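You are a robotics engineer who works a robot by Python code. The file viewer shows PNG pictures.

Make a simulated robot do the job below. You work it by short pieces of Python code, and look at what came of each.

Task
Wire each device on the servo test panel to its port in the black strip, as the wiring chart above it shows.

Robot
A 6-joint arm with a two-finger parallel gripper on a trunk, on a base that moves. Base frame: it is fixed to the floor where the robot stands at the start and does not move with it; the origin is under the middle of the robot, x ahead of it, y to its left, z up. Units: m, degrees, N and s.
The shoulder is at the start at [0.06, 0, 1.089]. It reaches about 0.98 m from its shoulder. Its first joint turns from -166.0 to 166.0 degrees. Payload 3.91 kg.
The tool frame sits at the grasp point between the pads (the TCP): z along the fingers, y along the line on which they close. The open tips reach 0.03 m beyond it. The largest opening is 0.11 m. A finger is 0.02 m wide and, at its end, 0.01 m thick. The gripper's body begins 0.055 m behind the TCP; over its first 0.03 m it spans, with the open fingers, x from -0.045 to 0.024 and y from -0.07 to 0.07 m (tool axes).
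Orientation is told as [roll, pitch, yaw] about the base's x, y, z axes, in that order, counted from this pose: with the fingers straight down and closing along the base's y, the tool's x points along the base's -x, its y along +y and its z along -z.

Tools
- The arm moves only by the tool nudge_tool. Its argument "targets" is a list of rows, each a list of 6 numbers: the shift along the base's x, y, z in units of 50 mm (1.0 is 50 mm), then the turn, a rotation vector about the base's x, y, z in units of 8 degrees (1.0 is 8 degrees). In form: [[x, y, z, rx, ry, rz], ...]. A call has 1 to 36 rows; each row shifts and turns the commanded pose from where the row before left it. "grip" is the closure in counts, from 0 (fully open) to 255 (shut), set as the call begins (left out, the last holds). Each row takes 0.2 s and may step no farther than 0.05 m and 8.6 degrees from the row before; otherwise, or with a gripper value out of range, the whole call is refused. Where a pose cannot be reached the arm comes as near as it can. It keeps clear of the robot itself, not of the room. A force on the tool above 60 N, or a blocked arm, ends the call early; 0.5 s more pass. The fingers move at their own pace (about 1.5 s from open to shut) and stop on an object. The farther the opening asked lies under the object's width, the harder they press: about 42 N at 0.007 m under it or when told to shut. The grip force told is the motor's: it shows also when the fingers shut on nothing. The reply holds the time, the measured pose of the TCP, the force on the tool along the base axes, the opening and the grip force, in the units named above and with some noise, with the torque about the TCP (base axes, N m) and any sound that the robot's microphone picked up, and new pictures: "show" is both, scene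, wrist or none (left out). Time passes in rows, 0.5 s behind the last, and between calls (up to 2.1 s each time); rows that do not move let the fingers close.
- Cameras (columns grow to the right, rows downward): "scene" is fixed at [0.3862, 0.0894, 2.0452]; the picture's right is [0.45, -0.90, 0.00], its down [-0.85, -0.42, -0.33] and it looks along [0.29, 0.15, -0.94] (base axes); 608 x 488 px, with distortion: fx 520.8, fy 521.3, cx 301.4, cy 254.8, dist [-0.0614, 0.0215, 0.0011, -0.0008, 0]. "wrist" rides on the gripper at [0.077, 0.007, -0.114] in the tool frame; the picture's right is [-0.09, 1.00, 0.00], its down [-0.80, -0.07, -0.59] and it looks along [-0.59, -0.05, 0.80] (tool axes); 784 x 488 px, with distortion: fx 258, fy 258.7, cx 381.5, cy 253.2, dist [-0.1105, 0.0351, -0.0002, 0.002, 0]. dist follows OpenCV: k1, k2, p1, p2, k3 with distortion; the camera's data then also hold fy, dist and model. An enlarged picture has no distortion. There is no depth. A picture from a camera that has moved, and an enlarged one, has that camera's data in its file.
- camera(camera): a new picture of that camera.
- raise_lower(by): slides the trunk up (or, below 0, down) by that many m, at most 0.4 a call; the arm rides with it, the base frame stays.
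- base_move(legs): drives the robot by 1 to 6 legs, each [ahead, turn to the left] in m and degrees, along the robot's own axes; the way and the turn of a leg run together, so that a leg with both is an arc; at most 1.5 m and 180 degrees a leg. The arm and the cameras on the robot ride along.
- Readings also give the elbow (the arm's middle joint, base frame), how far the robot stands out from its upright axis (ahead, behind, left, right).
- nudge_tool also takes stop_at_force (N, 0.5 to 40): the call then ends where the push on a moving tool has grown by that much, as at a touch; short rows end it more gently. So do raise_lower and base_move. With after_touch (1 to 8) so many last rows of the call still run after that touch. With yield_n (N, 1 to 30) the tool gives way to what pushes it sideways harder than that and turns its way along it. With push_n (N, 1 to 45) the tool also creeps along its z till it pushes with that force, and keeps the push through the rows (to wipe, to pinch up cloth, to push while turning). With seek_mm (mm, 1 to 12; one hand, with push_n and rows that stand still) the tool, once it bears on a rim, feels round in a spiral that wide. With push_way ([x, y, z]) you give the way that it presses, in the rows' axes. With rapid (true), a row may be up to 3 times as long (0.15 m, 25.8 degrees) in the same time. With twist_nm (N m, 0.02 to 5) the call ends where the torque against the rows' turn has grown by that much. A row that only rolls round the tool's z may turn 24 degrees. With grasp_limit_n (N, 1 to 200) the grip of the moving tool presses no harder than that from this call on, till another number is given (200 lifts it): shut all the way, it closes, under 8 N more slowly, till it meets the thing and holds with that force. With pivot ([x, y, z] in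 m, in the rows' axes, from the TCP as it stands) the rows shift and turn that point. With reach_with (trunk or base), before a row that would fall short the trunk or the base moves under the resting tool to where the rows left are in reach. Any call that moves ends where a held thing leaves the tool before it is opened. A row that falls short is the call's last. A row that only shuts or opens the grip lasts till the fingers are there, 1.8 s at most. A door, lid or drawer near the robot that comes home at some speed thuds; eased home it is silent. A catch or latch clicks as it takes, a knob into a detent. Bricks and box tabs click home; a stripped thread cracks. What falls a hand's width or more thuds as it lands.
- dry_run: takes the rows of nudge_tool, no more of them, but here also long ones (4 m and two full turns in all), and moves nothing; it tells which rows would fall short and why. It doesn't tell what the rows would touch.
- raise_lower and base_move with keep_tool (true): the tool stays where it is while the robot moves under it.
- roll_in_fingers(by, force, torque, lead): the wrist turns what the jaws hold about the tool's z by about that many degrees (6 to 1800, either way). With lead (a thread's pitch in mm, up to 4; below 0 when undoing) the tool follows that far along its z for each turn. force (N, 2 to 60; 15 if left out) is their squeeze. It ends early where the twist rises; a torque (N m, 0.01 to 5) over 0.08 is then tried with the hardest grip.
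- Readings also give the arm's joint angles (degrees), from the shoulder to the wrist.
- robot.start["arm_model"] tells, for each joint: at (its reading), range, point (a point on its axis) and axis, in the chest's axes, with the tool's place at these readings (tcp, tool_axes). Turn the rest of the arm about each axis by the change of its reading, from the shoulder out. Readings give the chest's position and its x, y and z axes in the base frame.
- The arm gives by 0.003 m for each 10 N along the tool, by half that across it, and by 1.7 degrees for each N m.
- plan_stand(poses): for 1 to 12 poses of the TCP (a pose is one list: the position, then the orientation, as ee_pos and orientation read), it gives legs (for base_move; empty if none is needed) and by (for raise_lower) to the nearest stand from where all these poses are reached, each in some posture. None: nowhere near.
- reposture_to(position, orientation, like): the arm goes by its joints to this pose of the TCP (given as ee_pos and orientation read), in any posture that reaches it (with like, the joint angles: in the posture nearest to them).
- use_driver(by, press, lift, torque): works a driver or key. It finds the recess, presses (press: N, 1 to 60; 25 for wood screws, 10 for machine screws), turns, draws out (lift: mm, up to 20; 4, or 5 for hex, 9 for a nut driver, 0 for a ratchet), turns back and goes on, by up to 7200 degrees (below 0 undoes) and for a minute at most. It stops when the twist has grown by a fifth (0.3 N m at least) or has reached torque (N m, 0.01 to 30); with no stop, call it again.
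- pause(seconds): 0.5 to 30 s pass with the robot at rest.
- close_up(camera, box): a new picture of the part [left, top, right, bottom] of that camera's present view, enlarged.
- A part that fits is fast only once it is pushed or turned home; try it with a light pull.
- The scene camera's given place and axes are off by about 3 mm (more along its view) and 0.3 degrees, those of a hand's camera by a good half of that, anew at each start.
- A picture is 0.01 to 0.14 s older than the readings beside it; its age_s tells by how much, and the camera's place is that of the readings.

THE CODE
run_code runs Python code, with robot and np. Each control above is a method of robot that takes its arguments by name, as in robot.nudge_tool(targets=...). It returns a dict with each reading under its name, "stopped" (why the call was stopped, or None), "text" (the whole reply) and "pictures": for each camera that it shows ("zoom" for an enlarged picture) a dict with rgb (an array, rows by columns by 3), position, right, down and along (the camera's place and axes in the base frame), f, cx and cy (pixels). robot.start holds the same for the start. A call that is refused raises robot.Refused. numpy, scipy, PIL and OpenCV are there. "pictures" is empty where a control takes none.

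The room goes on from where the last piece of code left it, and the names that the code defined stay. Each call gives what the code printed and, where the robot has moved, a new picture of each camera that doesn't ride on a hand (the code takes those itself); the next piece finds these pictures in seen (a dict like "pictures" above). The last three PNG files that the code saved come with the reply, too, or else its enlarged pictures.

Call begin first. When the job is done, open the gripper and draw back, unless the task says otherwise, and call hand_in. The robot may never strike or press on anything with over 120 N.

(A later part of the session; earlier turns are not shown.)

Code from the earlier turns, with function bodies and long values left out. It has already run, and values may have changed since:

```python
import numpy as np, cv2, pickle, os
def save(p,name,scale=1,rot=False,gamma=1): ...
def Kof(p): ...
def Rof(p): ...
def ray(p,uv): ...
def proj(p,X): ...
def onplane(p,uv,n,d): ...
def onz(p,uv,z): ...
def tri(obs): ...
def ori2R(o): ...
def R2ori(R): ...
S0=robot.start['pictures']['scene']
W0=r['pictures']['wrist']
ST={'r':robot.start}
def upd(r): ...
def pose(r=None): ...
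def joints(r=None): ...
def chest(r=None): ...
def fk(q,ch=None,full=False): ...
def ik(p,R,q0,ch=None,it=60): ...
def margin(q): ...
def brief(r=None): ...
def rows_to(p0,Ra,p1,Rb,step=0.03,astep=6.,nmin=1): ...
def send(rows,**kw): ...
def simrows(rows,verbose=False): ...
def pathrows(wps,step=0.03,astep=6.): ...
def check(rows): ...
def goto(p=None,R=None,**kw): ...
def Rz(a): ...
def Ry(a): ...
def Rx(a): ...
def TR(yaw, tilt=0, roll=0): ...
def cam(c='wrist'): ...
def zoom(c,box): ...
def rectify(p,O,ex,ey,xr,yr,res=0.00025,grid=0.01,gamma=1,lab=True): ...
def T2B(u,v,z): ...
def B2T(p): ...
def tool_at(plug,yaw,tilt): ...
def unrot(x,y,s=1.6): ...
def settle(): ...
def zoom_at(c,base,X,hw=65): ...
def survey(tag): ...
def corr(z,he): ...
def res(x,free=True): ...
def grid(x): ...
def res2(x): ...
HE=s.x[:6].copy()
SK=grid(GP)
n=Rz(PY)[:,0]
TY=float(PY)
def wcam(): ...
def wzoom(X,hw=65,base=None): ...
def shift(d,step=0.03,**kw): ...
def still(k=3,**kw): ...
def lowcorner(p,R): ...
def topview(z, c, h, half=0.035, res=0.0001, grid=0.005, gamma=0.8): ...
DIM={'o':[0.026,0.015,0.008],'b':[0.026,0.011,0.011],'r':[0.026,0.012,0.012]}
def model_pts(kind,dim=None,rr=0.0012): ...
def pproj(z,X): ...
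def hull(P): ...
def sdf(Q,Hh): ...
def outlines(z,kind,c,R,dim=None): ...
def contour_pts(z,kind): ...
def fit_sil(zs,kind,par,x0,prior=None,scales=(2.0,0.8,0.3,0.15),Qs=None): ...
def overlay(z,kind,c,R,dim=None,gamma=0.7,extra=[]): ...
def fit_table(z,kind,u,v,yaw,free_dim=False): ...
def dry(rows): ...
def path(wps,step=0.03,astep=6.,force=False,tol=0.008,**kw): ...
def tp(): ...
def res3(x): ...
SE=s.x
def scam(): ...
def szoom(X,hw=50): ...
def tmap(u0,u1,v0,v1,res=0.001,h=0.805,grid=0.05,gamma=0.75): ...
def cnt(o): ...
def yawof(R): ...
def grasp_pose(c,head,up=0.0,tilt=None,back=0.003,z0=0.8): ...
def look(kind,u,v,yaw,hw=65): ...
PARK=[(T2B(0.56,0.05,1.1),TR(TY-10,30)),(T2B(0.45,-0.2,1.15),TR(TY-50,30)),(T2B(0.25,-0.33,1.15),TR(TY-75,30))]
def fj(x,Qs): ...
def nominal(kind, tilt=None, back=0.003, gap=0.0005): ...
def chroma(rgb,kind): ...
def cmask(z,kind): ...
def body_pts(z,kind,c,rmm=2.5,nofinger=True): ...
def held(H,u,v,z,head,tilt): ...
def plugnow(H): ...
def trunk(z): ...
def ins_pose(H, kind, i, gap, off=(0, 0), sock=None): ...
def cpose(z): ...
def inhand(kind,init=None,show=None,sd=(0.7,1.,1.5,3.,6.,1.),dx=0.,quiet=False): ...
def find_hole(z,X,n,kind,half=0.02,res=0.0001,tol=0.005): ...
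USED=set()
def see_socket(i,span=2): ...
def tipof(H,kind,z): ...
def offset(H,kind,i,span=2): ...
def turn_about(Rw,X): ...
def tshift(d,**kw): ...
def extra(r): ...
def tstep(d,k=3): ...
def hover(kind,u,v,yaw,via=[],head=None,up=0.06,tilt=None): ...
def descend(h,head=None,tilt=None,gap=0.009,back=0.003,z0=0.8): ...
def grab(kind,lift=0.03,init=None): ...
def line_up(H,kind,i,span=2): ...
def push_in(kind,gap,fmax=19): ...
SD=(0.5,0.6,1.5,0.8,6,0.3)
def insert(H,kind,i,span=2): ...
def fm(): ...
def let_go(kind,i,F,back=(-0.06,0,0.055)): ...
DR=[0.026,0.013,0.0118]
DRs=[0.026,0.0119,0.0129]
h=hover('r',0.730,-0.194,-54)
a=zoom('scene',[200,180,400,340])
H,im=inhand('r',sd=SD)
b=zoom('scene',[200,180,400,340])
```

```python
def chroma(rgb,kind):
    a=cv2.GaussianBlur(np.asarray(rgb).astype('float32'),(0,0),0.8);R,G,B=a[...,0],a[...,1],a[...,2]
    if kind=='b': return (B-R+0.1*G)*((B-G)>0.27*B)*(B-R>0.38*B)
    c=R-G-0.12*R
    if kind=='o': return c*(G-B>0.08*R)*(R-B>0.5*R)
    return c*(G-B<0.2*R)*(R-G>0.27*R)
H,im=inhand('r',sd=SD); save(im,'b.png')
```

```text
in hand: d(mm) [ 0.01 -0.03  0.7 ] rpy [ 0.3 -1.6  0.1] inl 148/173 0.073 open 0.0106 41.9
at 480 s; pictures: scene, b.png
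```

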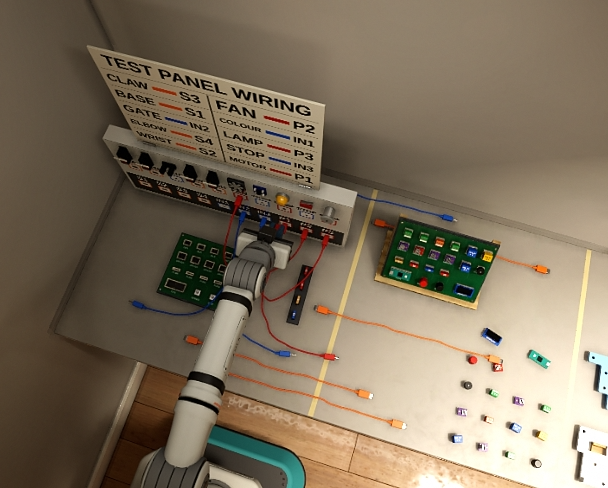

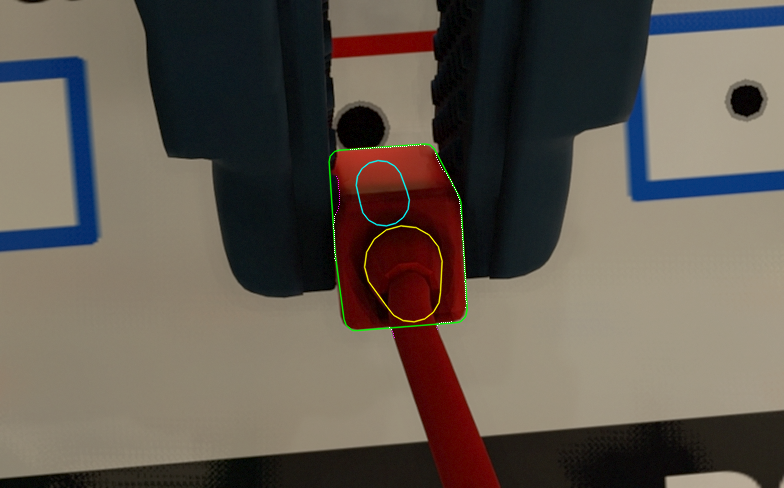

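```python
a=insert(H,'r',17,span=2); DIM['r']=DR
h=hover('r',0.586,0.012,-86,via=[(T2B(0.70,0.12,1.06),TR(TY-20,50)),(T2B(0.60,0.03,0.98),TR(TY-80,50))]); brief()
save(np.hstack([a,h['im']]),'a.png'); save(zoom('scene',[190,160,390,320]),'b.png',1.4,gamma=0.8)
```

```text
socket - tip (mm) [30.3   0.57  1.15] plug rpy [ 0.1 -0.3 -0. ] [(16, [1.01, 0.46]), (18, [1.12, 0.44]), (19, [1.25, 0.5])]
socket - tip (mm) [11.91 -0.42  0.35] plug rpy [ 0.   0.2 -0.1] [(16, [-0.05, -0.04]), (18, [-0.1, -0.14]), (19, [-0.21, -0.2])]
socket - tip (mm) [ 3.01 -0.37 -0.13] plug rpy [-0.1  0.3  0. ] [(16, [0.08, 0.66]), (18, [0.47, 0.8]), (19, [0.7, 0.85])]
['heard: snap']
1:0.0 3:0.3 5:1.4 7:3.4 9:5.6 11:8.8 13:7.9 15:8.7* 17:14.6 | F [-14.6   1.   -1.8] est depth 12.1 snap True
pull [2.3 0.9 1. ]
plug [0.5842 0.0127 0.8059] yaw -82.3 114 0.149
t 507.3 p [0.5714, 0.1312, 0.8867] o [0.2, -50.3, -76.4] F [1.0, 0.5, 0.1] T [-0.01, -0.05, 0.02] open 0.0287 0.0 q [  0.    6.6 109.3 -54.4  70.5 108.1] STOP: None
   | mean force: [0.06, 0.03, -0.34]
at 507 s; pictures: scene, a.png, b.png
```

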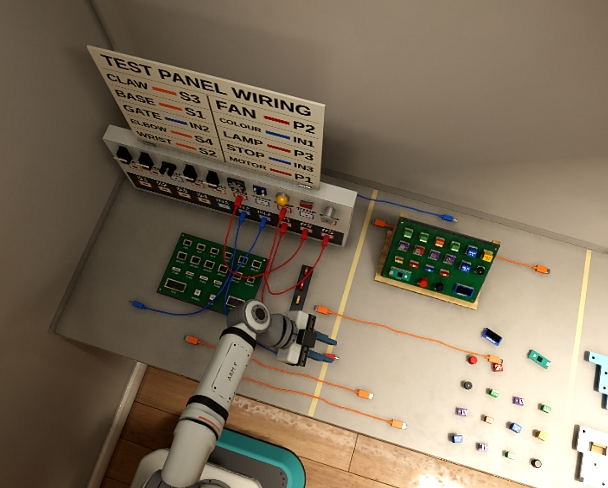

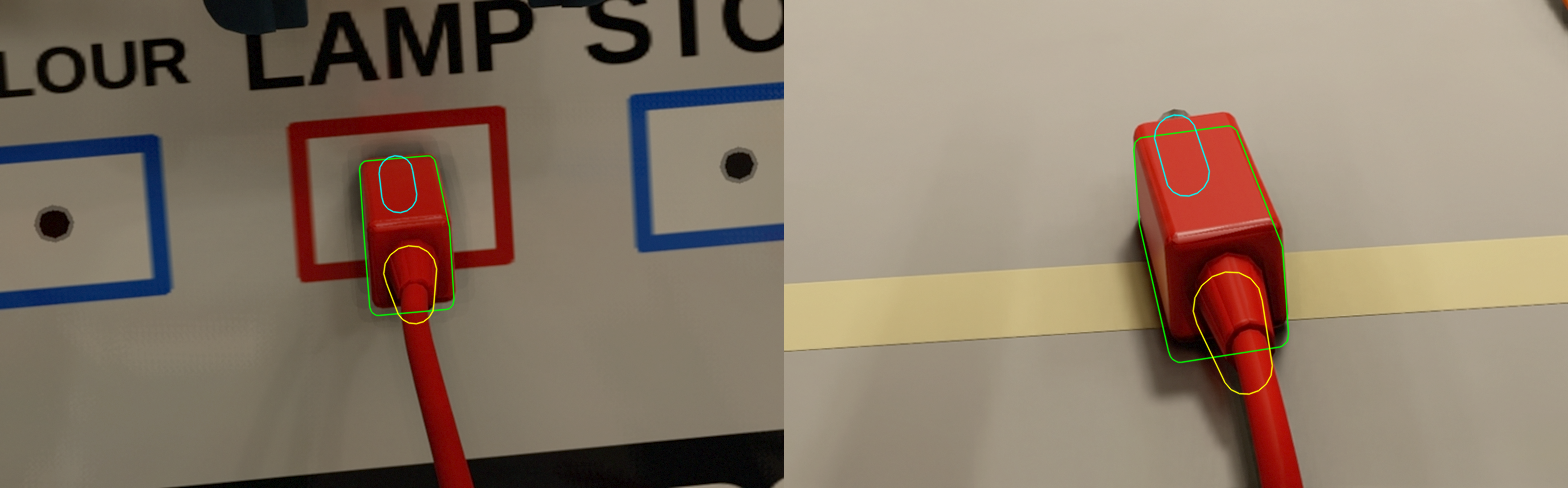

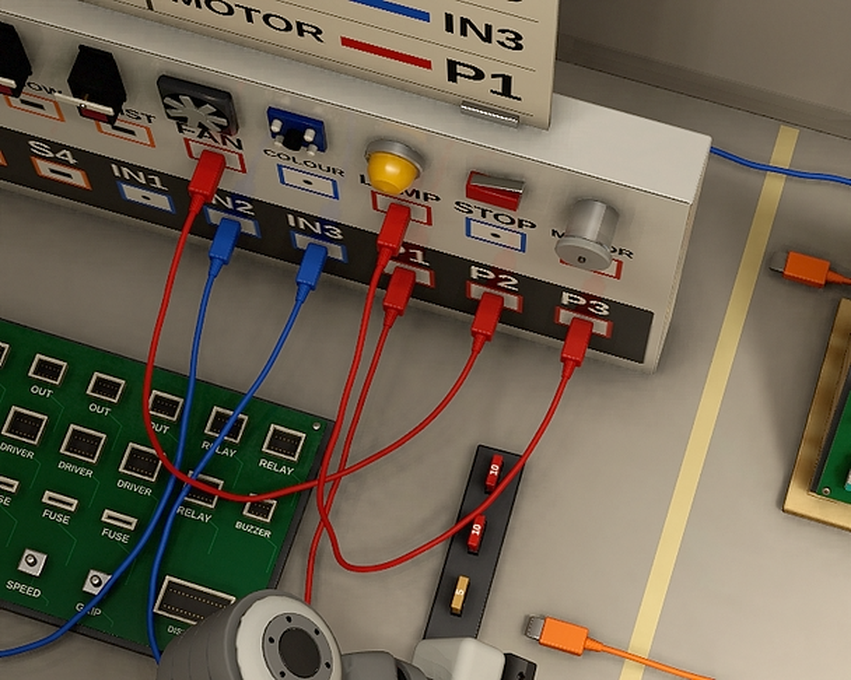

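```python
def fit_table(z,kind,u,v,yaw,free_dim=False,z0=0.8):
    Q=contour_pts(z,kind); best=None; f=Rz(yaw)[:2,0]
    def par(x): return T2B(u+x[0]*1e-3,v+x[1]*1e-3,z0+DIM[kind][2]/2),Rz(TY+yaw+x[2]*4),np.array(DIM[kind])
    x,ni,rms=fit_sil([z],kind,par,np.zeros(3),Qs=[Q]); best=(ni,x,rms)
    for s_ in (-4,4,-8,8):
        try:
            x2,ni,rms=fit_sil([z],kind,par,x+np.r_[f*s_,0],Qs=[Q],scales=(0.8,0.3,0.15))
            if ni>best[0]: best=(ni,x2,rms)
        except Exception as ex: pass
    return par(best[1])+(best[0],best[2])
h=hover('r',0.5845,0.010,-82)
descend(h); H,im=grab('r'); save(np.hstack([h['im'],im]),'a.png')
```

```text
plug [0.5836 0.0094 0.8059] yaw -81.3 153 0.099
touch at 0.8006 F [0.03, 0.04, 0.32]
open 0.0118 F [0.17, 0.28, 0.24]
in hand: d(mm) [-0.24  0.1   0.67] rpy [-0.  -1.   0.1] inl 135/155 0.065 open 0.0118 42.2
at 517 s; pictures: scene, a.png
```

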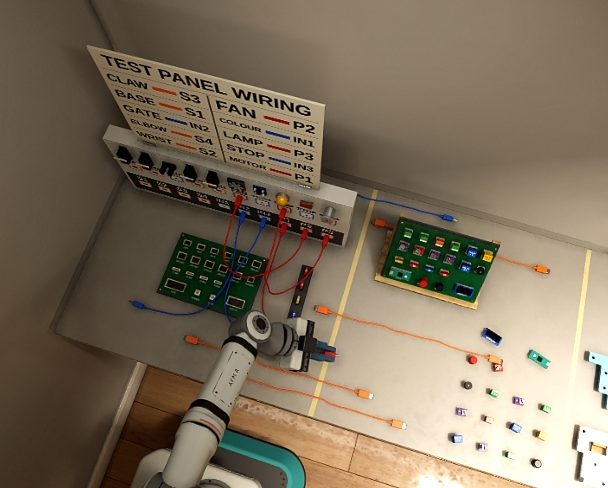

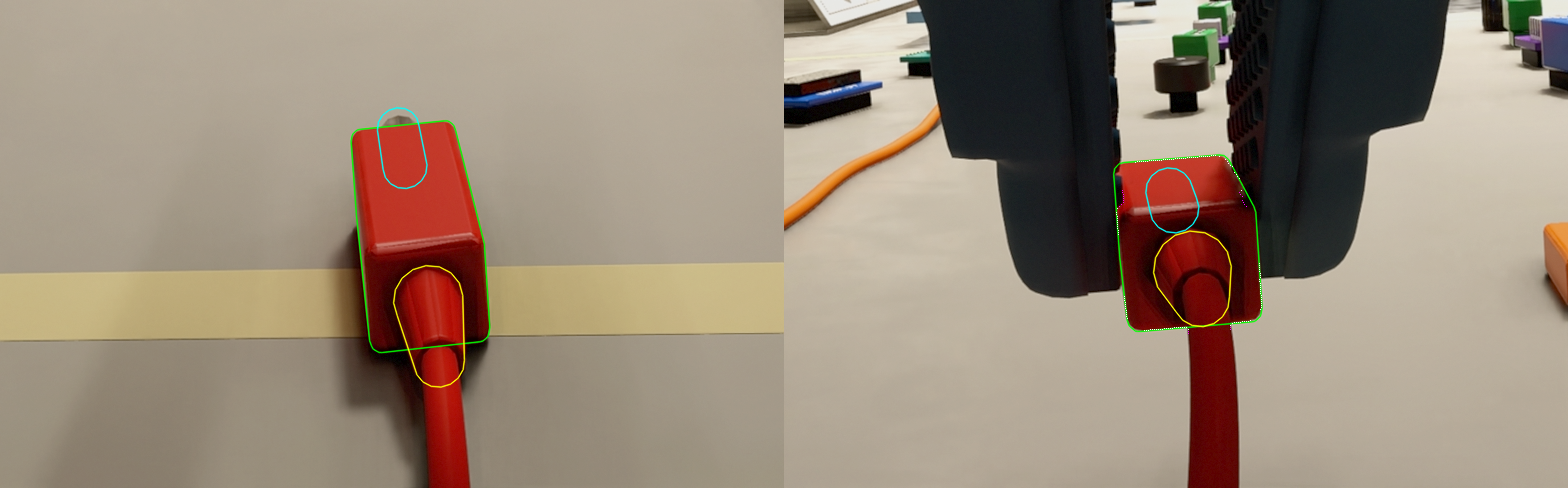

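```python
path([held(H,0.585,0.05,0.90,-80,50),held(H,0.61,0.11,0.99,-65,50),held(H,0.68,0.12,1.07,-35,50)],step=0.012,astep=3); print(fm())
path([held(H,0.77,0.10,1.07,0,50)],step=0.012,astep=3); print(fm())
a=zoom('scene',[200,180,400,340])
path([held(H,0.785,0.099,0.97,0,50),ins_pose(H,'r',19,0.03,(0,-0.003))],step=0.012,astep=3); print(fm())
H,im=inhand('r',sd=SD); save(im,'b.png'); b=zoom('scene',[200,180,400,340]); save(np.hstack([a['rgb'],b['rgb']]),'a.png',gamma=0.8); save(wcam(),'c.png',1.3,rot=True)
```

```text
[0. 0. 0.]
[ 0.  -0.2 -0. ]
[-0.1  0.2 -0.4]
in hand: d(mm) [-0.25  0.1   0.6 ] rpy [ 0.4 -1.2  0.1] inl 174/201 0.064 open 0.0118 42.2
at 531 s; pictures: scene, b.png, a.png, c.png
```

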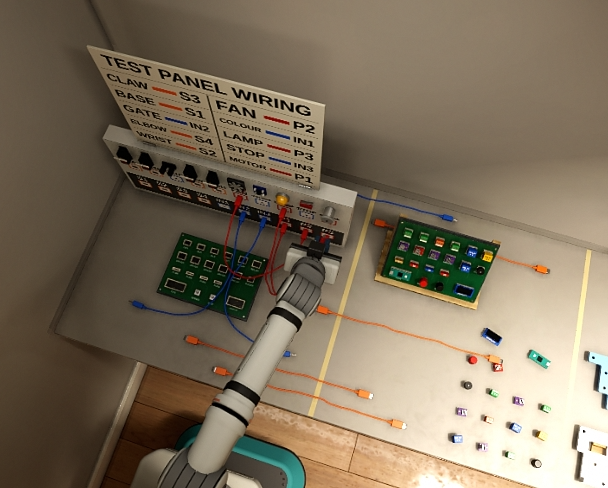

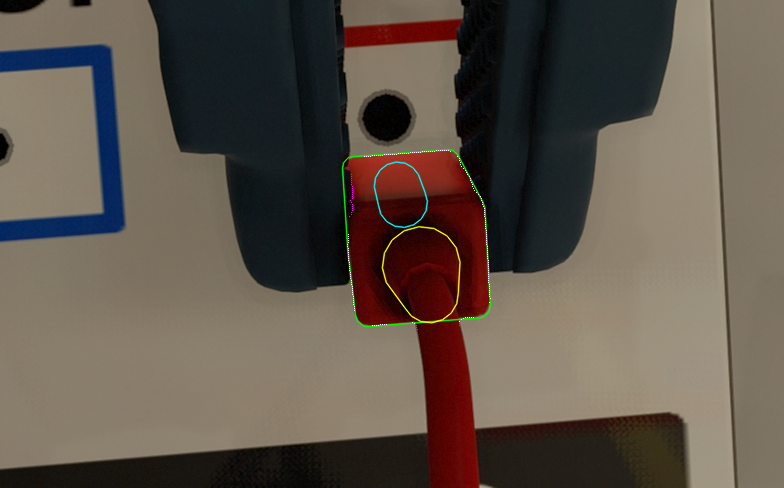

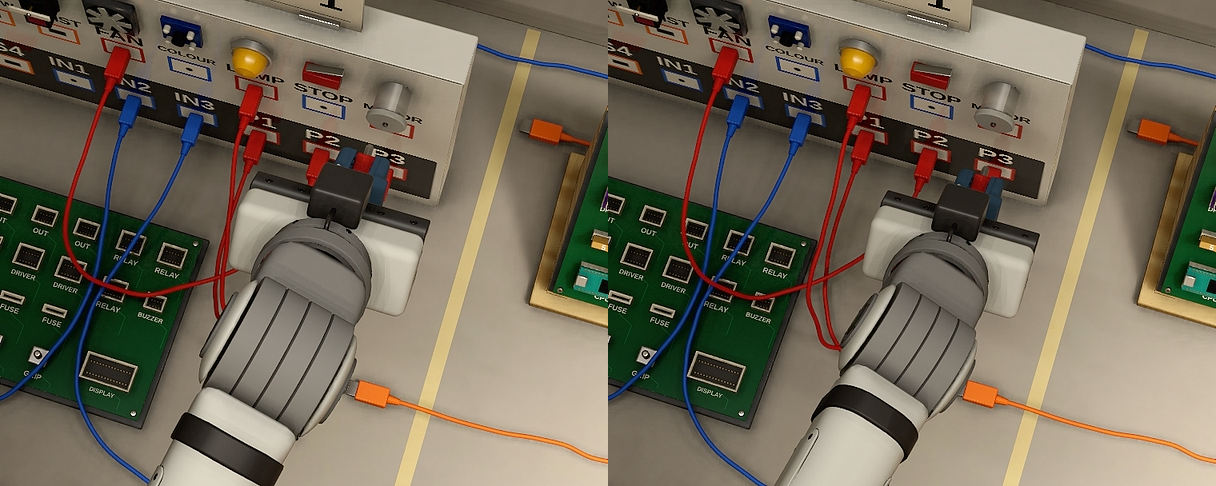

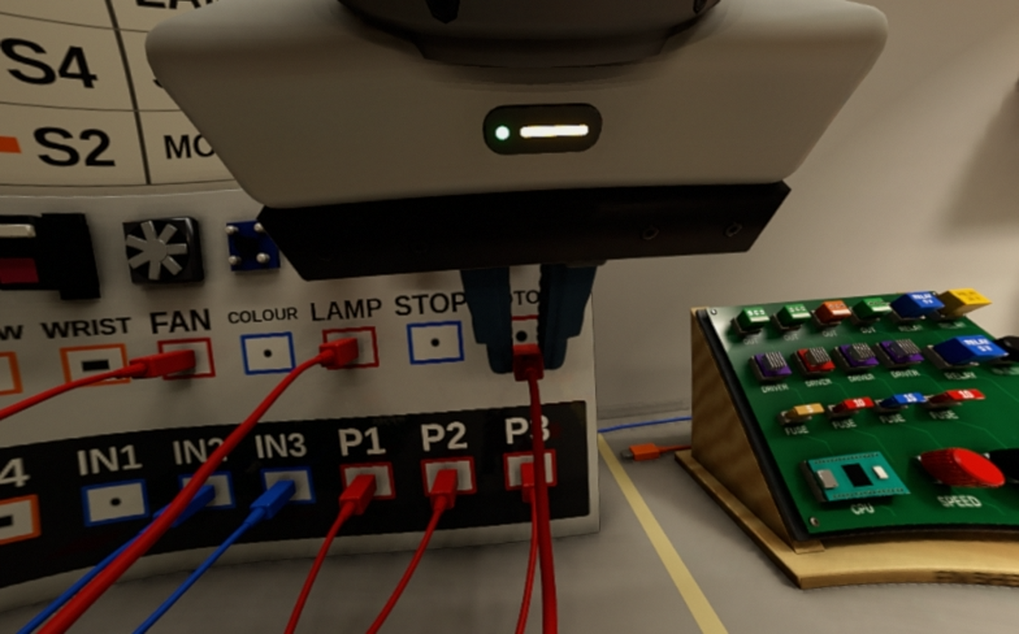

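```python
a=insert(H,'r',19,span=3)
h=hover('b',0.561,0.115,-80,via=[(T2B(0.70,0.10,1.06),TR(TY-20,50)),(T2B(0.58,0.12,0.98),TR(TY-75,50))]); brief()
save(np.hstack([a,h['im']]),'a.png'); save(zoom('scene',[190,160,390,320]),'b.png',1.4,gamma=0.8)
```

```text
socket - tip (mm) [30.85 -0.62  2.89] plug rpy [ 0.1 -0.6  0.1] [(19, [0.43, 0.42]), (18, [0.15, 0.35]), (16, [-0.43, 0.14])]
socket - tip (mm) [12.07 -0.13  1.37] plug rpy [0.5 0.6 0.1] [(18, [0.15, -0.02]), (16, [0.5, 0.11])]
socket - tip (mm) [ 2.2  -0.09 -0.24] plug rpy [0.5 0.5 0.2] [(18, [0.31, -0.35]), (16, [0.39, -0.42])]
['heard: snap']
1:0.1 3:0.3 5:2.9 7:4.9 9:6.6 11:9.8 13:8.3 15:9.2* 17:15.1 | F [-15.1   1.6  -4.1] est depth 12.0 snap True
pull [ 2.   1.3 -1.5]
plug [0.5595 0.1132 0.805 ] yaw -79.2 157 0.137
t 557.0 p [0.526, 0.2285, 0.8867] o [0.3, -49.8, -70.3] F [-0.7, -0.8, 0.3] T [-0.01, 0.01, 0.02] open 0.0277 0.0 q [-14.4   2.1 114.2 -51.6  76.  113. ] STOP: None
   | mean force: [-0.02, -0.15, -0.18]
at 557 s; pictures: scene, a.png, b.png
```

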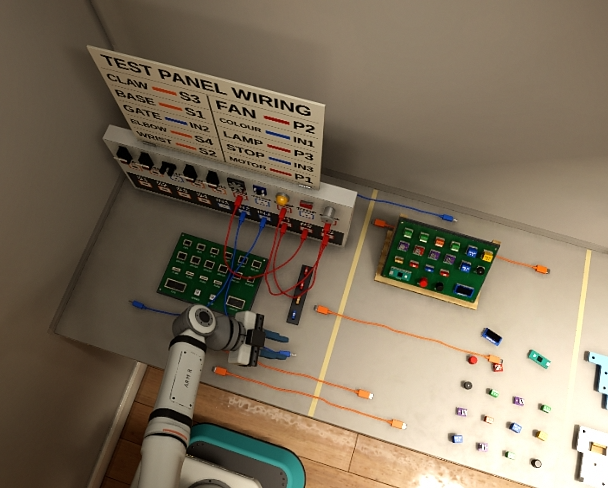

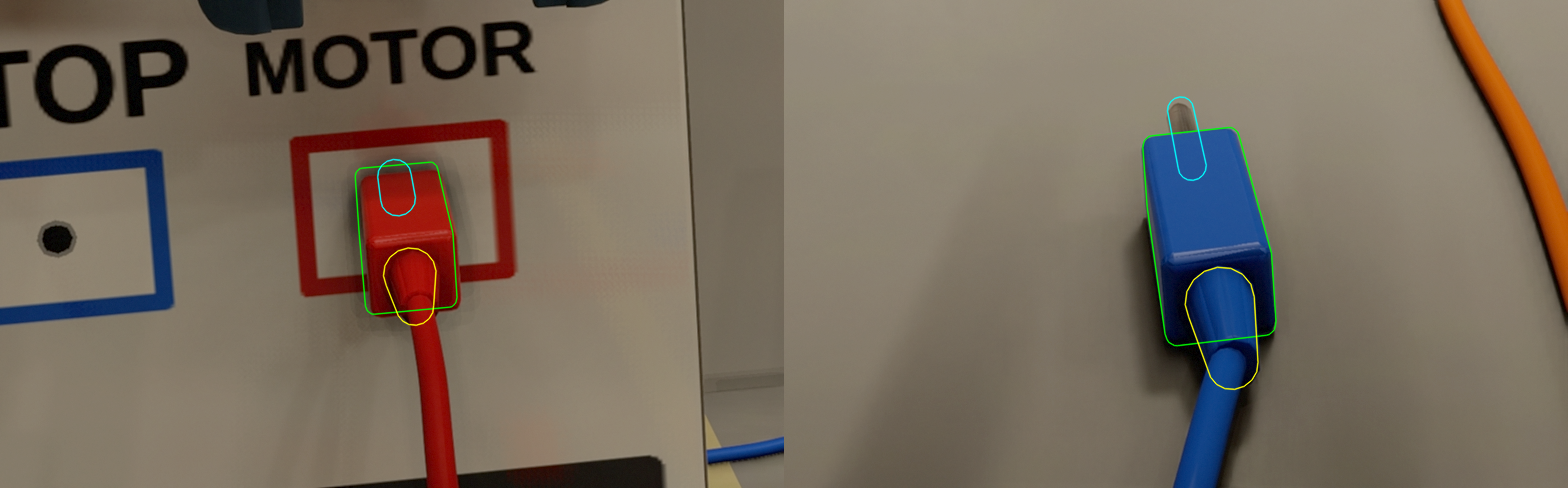

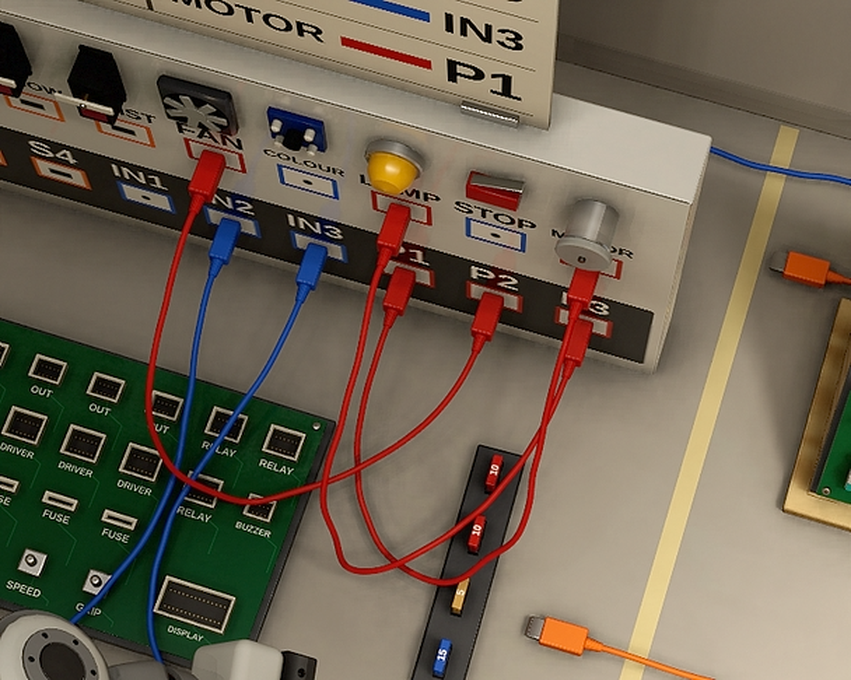

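```python
descend(h); H0,im0=grab('b'); H=H0
path([held(H,0.565,0.15,0.90,-78,50),held(H,0.60,0.20,0.99,-60,50),held(H,0.68,0.19,1.06,-30,50)],step=0.012,astep=3); print(fm())
path([held(H,0.77,0.155,1.06,0,50)],step=0.012,astep=3); print(fm())
a=zoom('scene',[200,180,400,340])
path([held(H,0.785,0.153,0.97,0,50),ins_pose(H,'b',18,0.03,(0,-0.003))],step=0.012,astep=3); print(fm())
H,im=inhand('b',sd=SD); save(np.hstack([im0,im]),'b.png'); b=zoom('scene',[200,180,400,340]); save(np.hstack([a['rgb'],b['rgb']]),'a.png',gamma=0.8); save(wcam(),'c.png',1.3,rot=True)
```

```text
touch at 0.7996 F [0.15, -0.26, 0.67]
open 0.0107 F [-0.24, -0.18, -0.15]
in hand: d(mm) [ 0.21 -0.03 -0.21] rpy [-0.5 -4.3 -0.1] inl 54/63 0.088 open 0.0107 42.4
[-0.  -0.1 -0.2]
[-0.3  0.1 -0. ]
[-0.4  0.  -0.2]
in hand: d(mm) [0.31 0.06 0.55] rpy [-0.3  0.5 -0.3] inl 50/63 0.087 open 0.0107 42.3
at 578 s; pictures: scene, b.png, a.png, c.png
```

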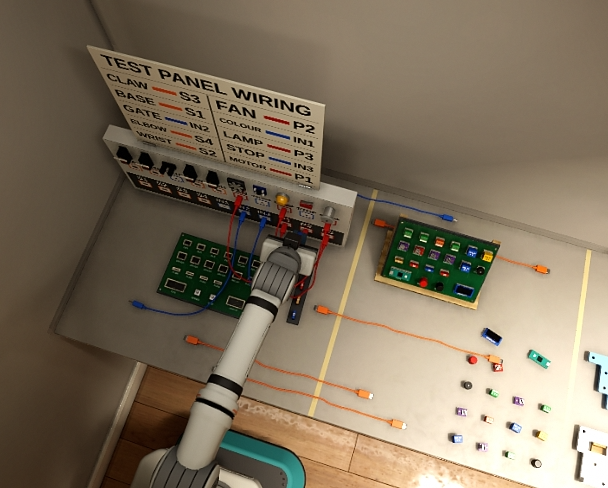

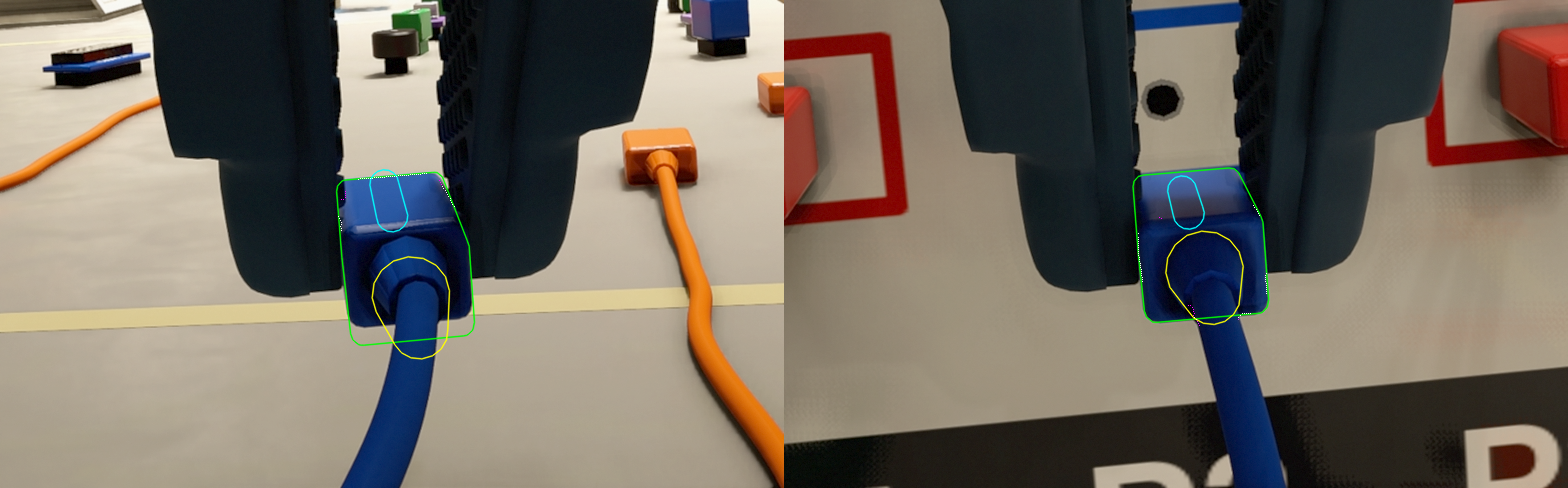

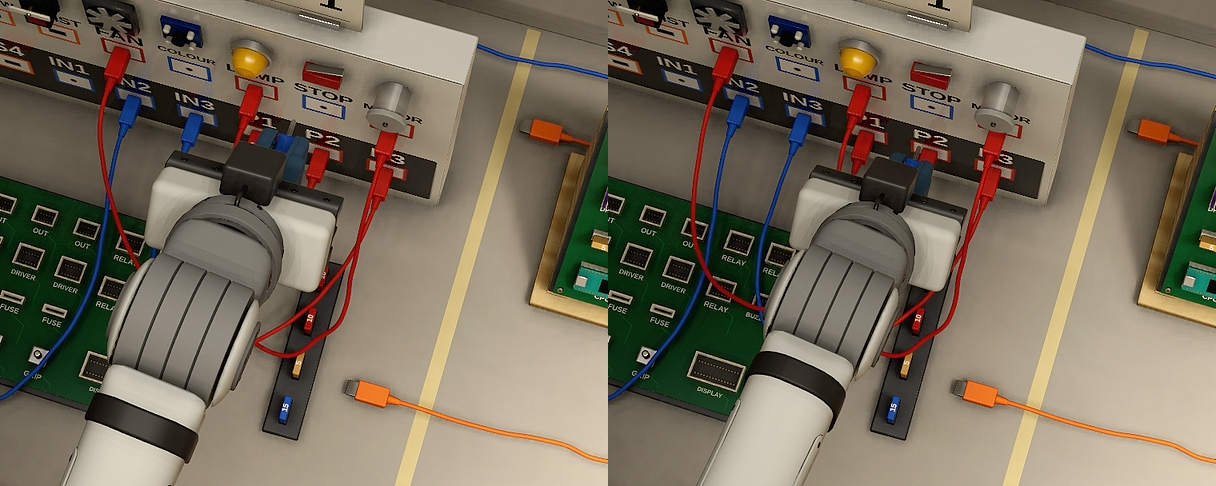

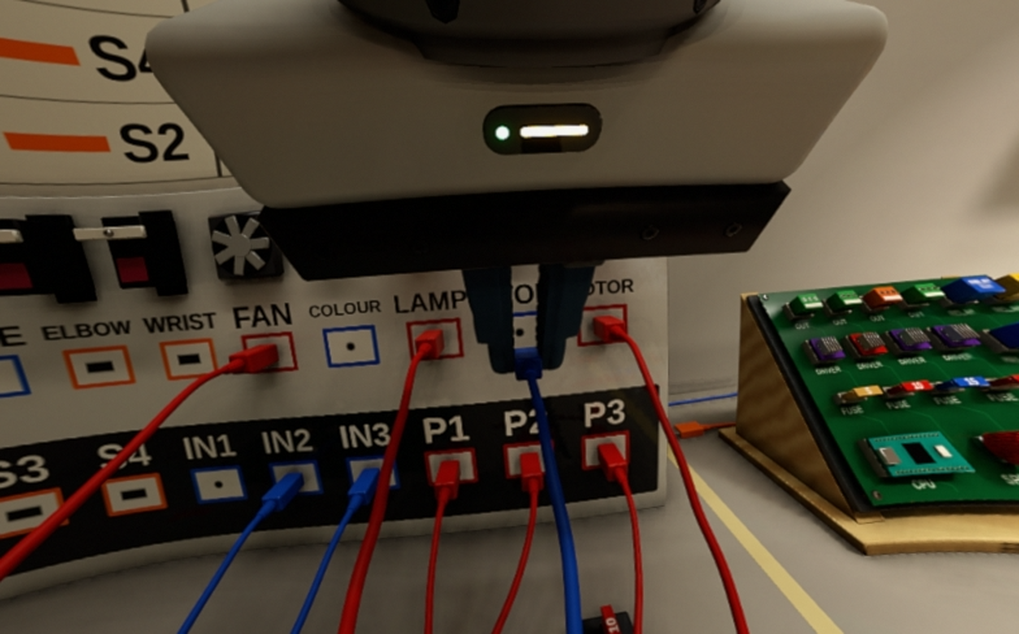

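```python
a=insert(H,'b',18,span=4); save(a,'a.png')
path([(T2B(0.68,0.1,1.08),TR(TY,40))]+PARK[1:]); 
save(tmap(0.42,1.1,-0.55,0.7,res=0.0009),'b.png')
```

```text
socket - tip (mm) [29.55  0.35  4.84] plug rpy [ 0.2  4.8 -0.5] [(18, [0.73, 0.39]), (16, [0.86, 0.4]), (14, [0.95, 0.44])]
socket - tip (mm) [11.97  0.19  0.74] plug rpy [ 0.   0.1 -0.1] [(16, [1.54, -0.35]), (14, [1.66, -0.32])]
socket - tip (mm) [ 2.7  -0.13 -0.83] plug rpy [-0.   0.2 -0.1] [(16, [1.1, -0.08]), (14, [1.91, -0.1])]
['heard: snap']
1:-0.1 3:0.2 5:0.1 7:2.3 9:3.6 11:3.6 13:5.4 15:8.7 17:7.8 19:8.1* 21:11.9 23:17.4 | F [-17.4   0.2  -3.2] est depth 17.2 snap True
pull [2.2 0.8 0.8]
at 610 s; pictures: scene, a.png, b.png
```

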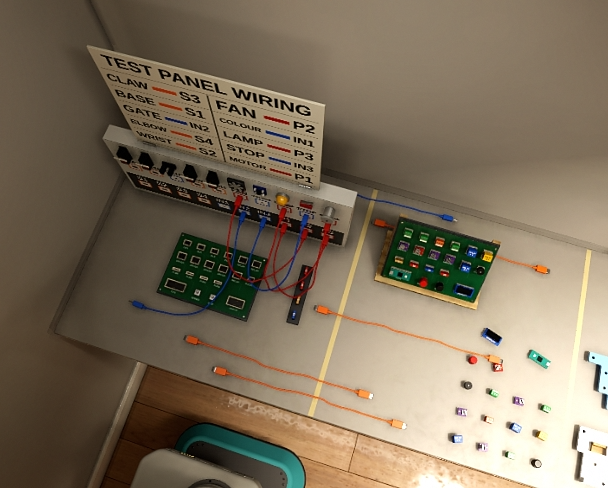

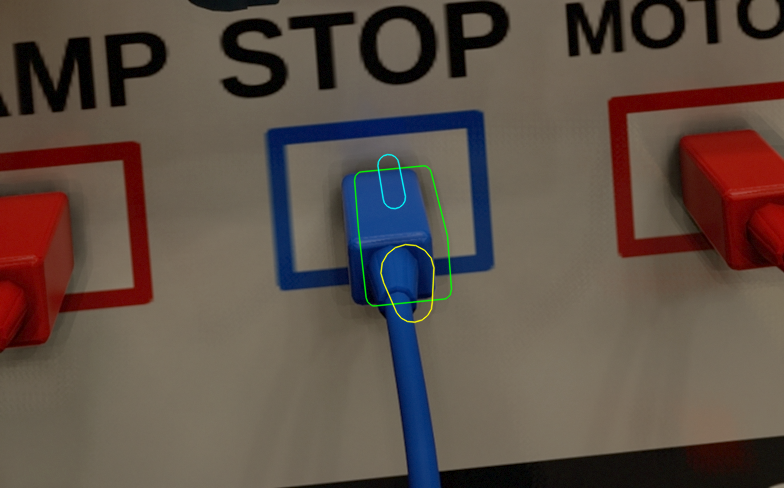

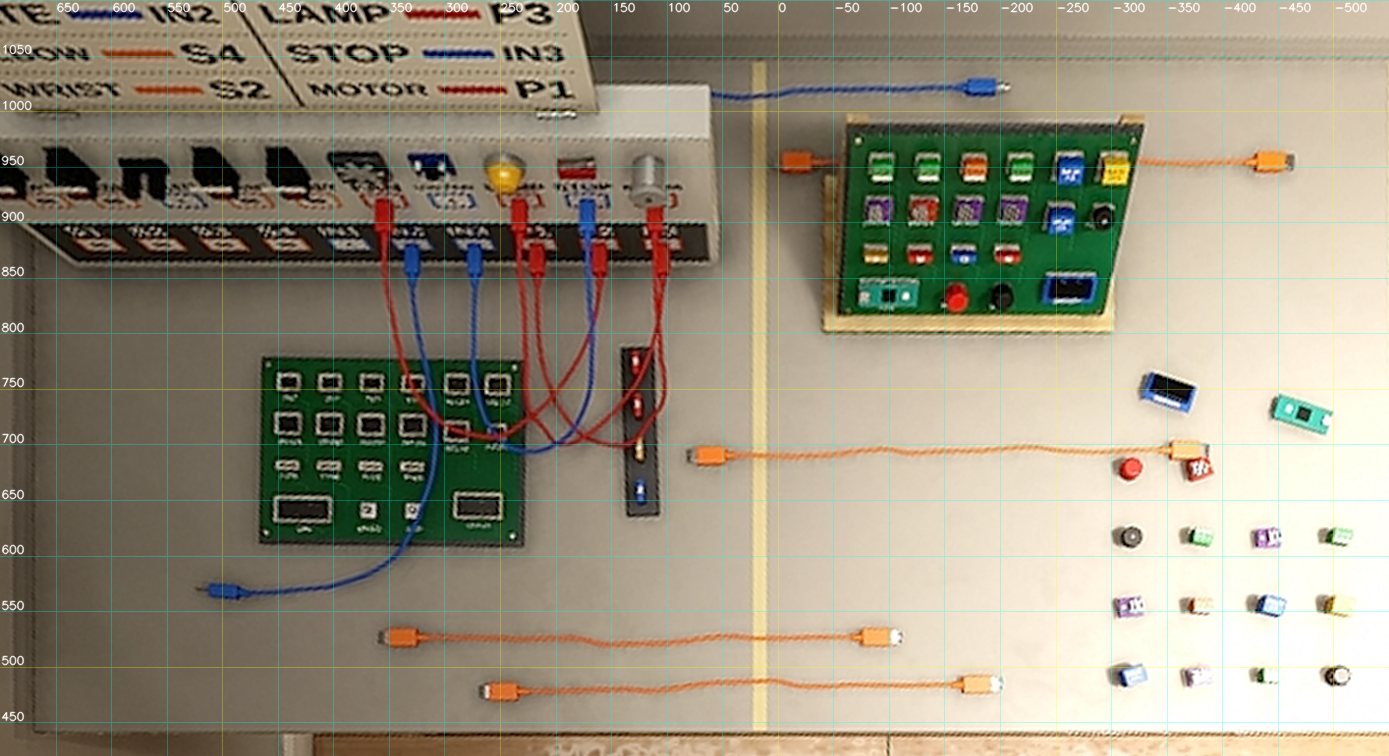

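```python
save(tmap(0.44,0.8,-0.56,-0.26,res=0.0005,grid=0,gamma=1.3),'a.png')
w0=corr(W0,HE)
for nm,uv in dict(leg_foot=(505/1.5,203/1.5),leg_top=(480/1.5,232/1.5),leg2_foot=(880/1.5,103/1.5)).items(): print(nm,B2T(onz(w0,uv,0)))
print(ST['r']['robot x, y, heading'],B2T(np.r_[ST['r']['robot x, y, heading'][:2],0]))
path([(T2B(0.45,-0.15,1.2),TR(TY-40,30)),(T2B(0.60,0.19,1.2),TR(TY,25))])
r=upd(robot.raise_lower(by=0.1)); trunk(1.05); path([(T2B(0.55,0.19,1.28),TR(TY,20))]); settle(); brief()
save(wcam(),'b.png',1.3,rot=True)
```

```text
leg_foot [ 0.5254 -0.5693  0.    ]
leg_top [ 0.5925 -0.6869  0.    ]
leg2_foot [0.5269 0.6284 0.    ]
[0.0431, 0.2033, 9.2] [0.0773 0.1929 0.    ]
t 621.7 p [0.5094, 0.282, 1.2817] o [0.3, -19.9, 9.6] F [-0.7, 0.4, 0.4] T [0.02, 0.0, 0.02] open 0.0216 0.2 q [ -0.2  -9.8 102.1   0.2  67.9  -0.1] STOP: None
   | mean force: [0.13, 0.19, -0.05]
at 622 s; pictures: scene, a.png, b.png
```

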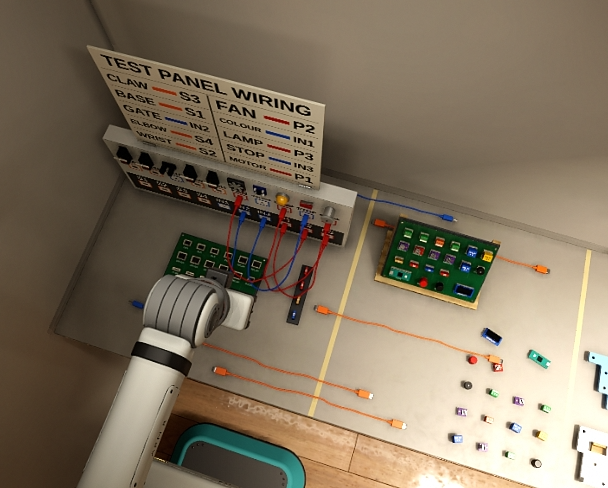

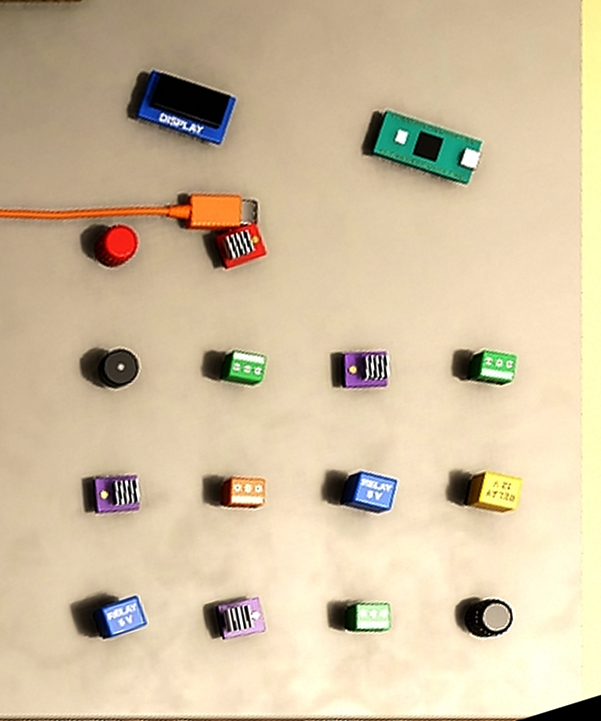

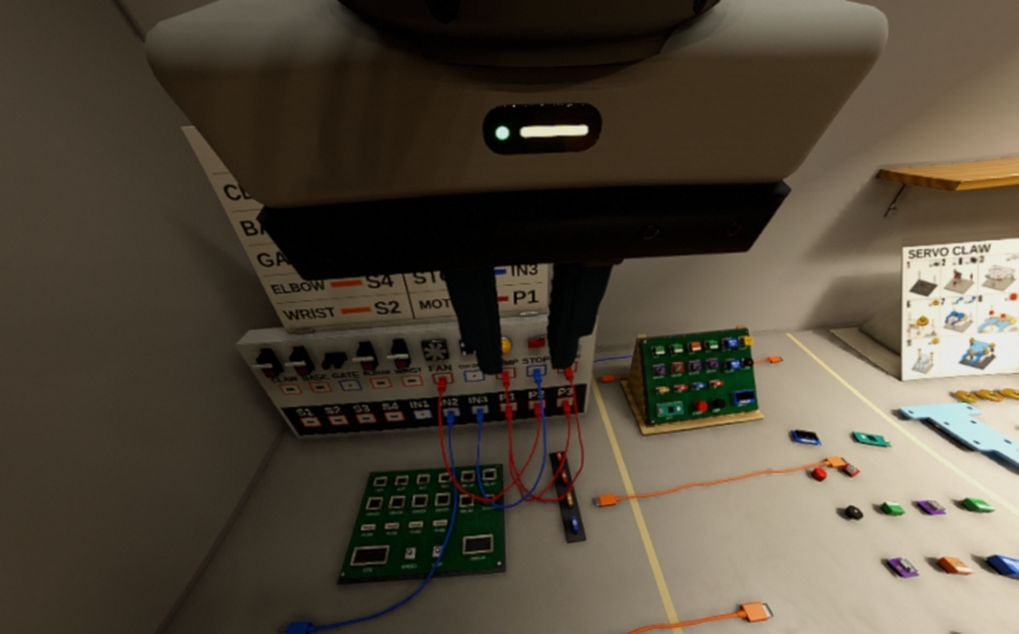

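```python
r=upd(robot.base_move(legs=[[0,-89.4],[0.36,0],[0,90],[0.12,0]])); print(r['text']); print(B2T(np.r_[r['robot x, y, heading'][:2],0]))
```

```text
clock: 633.4
ee_pos: [0.693, -0.0569, 1.2816]
orientation: [-0.1, -20.1, 9.5]
contact_force: [0.5, -0.2, 0.5]
wrist_torque: [-0.02, 0.01, 0.0]
opening: 0.0216
finger_force: 0.1
joint angles: [-0.3, -9.9, 0.0, 102.2, -0.1, 67.6, 0.1]
elbow: [0.2565, -0.13, 1.4519]
trunk travel left (down, up): [-0.475, 0.135]
robot x, y, heading: [0.2277, -0.1327, 9.4]
stands out: [0.493, 0.26, 0.263, 0.263]
chest position: [0.2289, -0.1346, 1.0505]
chest axes: [[0.9868, 0.1617, -0.0009], [-0.1617, 0.9868, -0.0001], [0.0008, 0.0002, 1.0]]
[ 0.2016 -0.1697  0.    ]
at 633 s; pictures: scene
```

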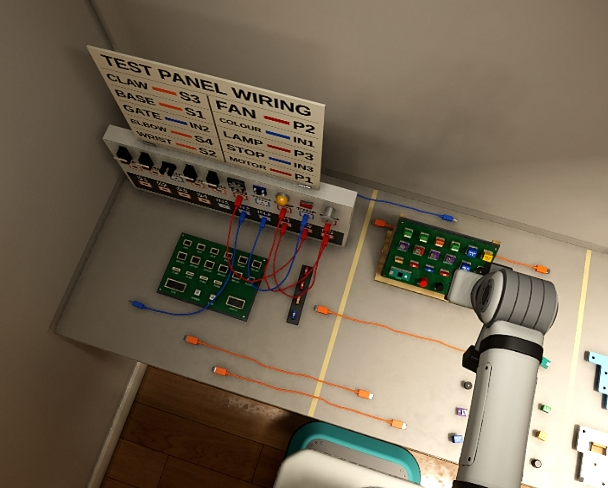

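```python
settle(); V1=wcam(); still(1,grip=0)
path([(T2B(0.88,-0.10,1.12),TR(TY,15))]); settle(); V2=wcam()
save(V1,'a.png',1.5,rot=True,gamma=0.7); save(V2,'b.png',1.5,rot=True,gamma=0.7)
```

```text
at 638 s; pictures: scene, a.png, b.png
```

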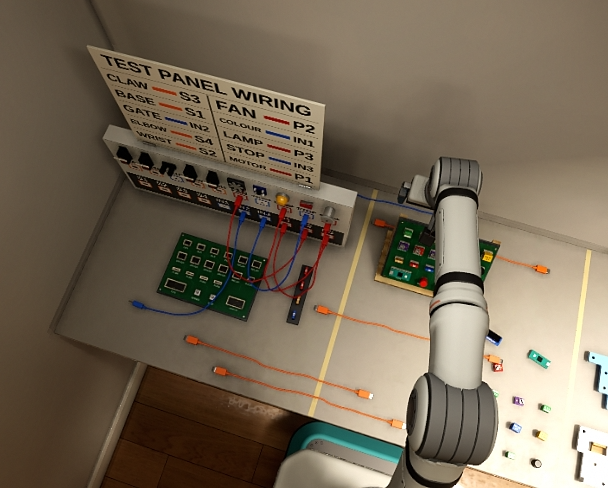

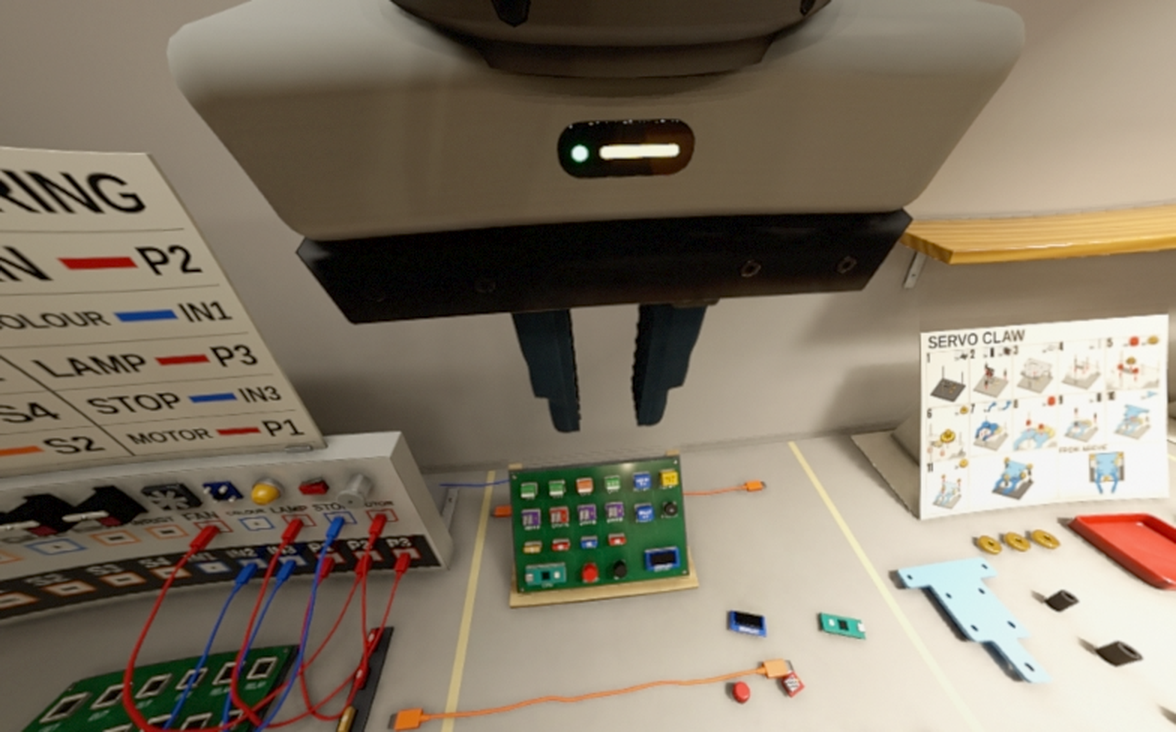

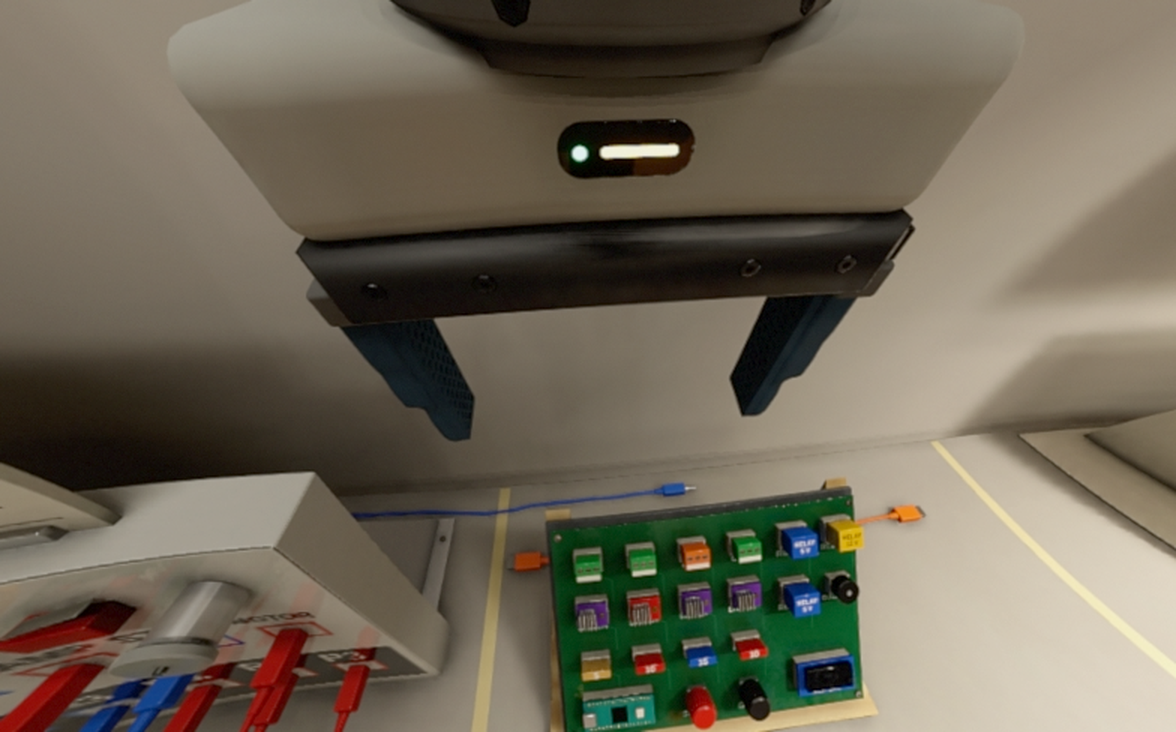

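```python
U=lambda x,y: unrot(x,y,1.5)
Sc=corr(S0,SE)
print('easel top L',*[B2T(a) if i==0 else a for i,a in enumerate(tri([(V1,U(509,464)),(V2,U(546,511))]))])
print('easel top R',*[B2T(a) if i==0 else a for i,a in enumerate(tri([(V1,U(677,447)),(V2,U(843,478))]))])
print('panel top back R',*[B2T(a) if i==0 else a for i,a in enumerate(tri([(V1,U(401,431)),(V2,U(315,472))]))])
print('bracket end',B2T(onz(V2,U(455,518),0.803)),B2T(onz(V2,U(437,519),0.803)))
print('table back',B2T(onz(V2,U(505,487),0.8)),B2T(onz(V2,U(935,441),0.8)))
print('blue plug',B2T(onz(V2,U(673,490),0.805)),'or L',B2T(onz(V2,U(528,561),0.805)),'or R',B2T(onz(V2,U(905,514),0.805)))
print('shelf back-left at wall',B2T(onplane(V1,U(901,235),Rz(TY)[:,0],1.06)))
zs=B2T(onplane(V1,U(901,235),Rz(TY)[:,0],1.06))[2]; print('shelf front-left',B2T(onz(V1,U(948,252),zs)))
print('card',B2T(onz(V1,U(921,518),0.8)),B2T(onz(V1,U(852,434),0.8)))
path([(T2B(0.92,-0.25,1.08),TR(TY+75,20))],grip=200); settle(); V3=wcam(); brief()
save(V3,'a.png',1.5,rot=True,gamma=0.7)
```

```text
easel top L [ 0.9249 -0.0547  0.9485] [0.001 0.001]
easel top R [ 0.9276 -0.2901  0.9467] [0.0025 0.0025]
panel top back R [0.8938 0.0492 1.0539] [0.0003 0.0003]
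bracket end [1.0062 0.0693 0.803 ] [1.0063 0.0901 0.803 ]
table back [1.0443 0.0165 0.8   ] [ 1.0433 -0.56    0.8   ]
blue plug [ 1.0169 -0.1829  0.805 ] or L [ 0.9506 -0.0171  0.805 ] or R [ 0.9503 -0.4406  0.805 ]
shelf back-left at wall [ 1.06   -0.6501  1.1984]
shelf front-left [ 0.9841 -0.6585  1.1984]
card [ 0.8508 -0.6968  0.8   ] [ 1.043 -0.697  0.8  ]
t 642.0 p [0.9496, -0.0869, 1.0805] o [0.0, -19.8, 85.1] F [-0.5, -0.3, 0.0] T [-0.02, 0.0, 0.02] open 0.0237 0.1 q [ 12.   40.5  63.9  20.4  75.8 -92.9] STOP: None
   | mean force: [0.12, 0.29, -0.28]
at 642 s; pictures: scene, a.png
```

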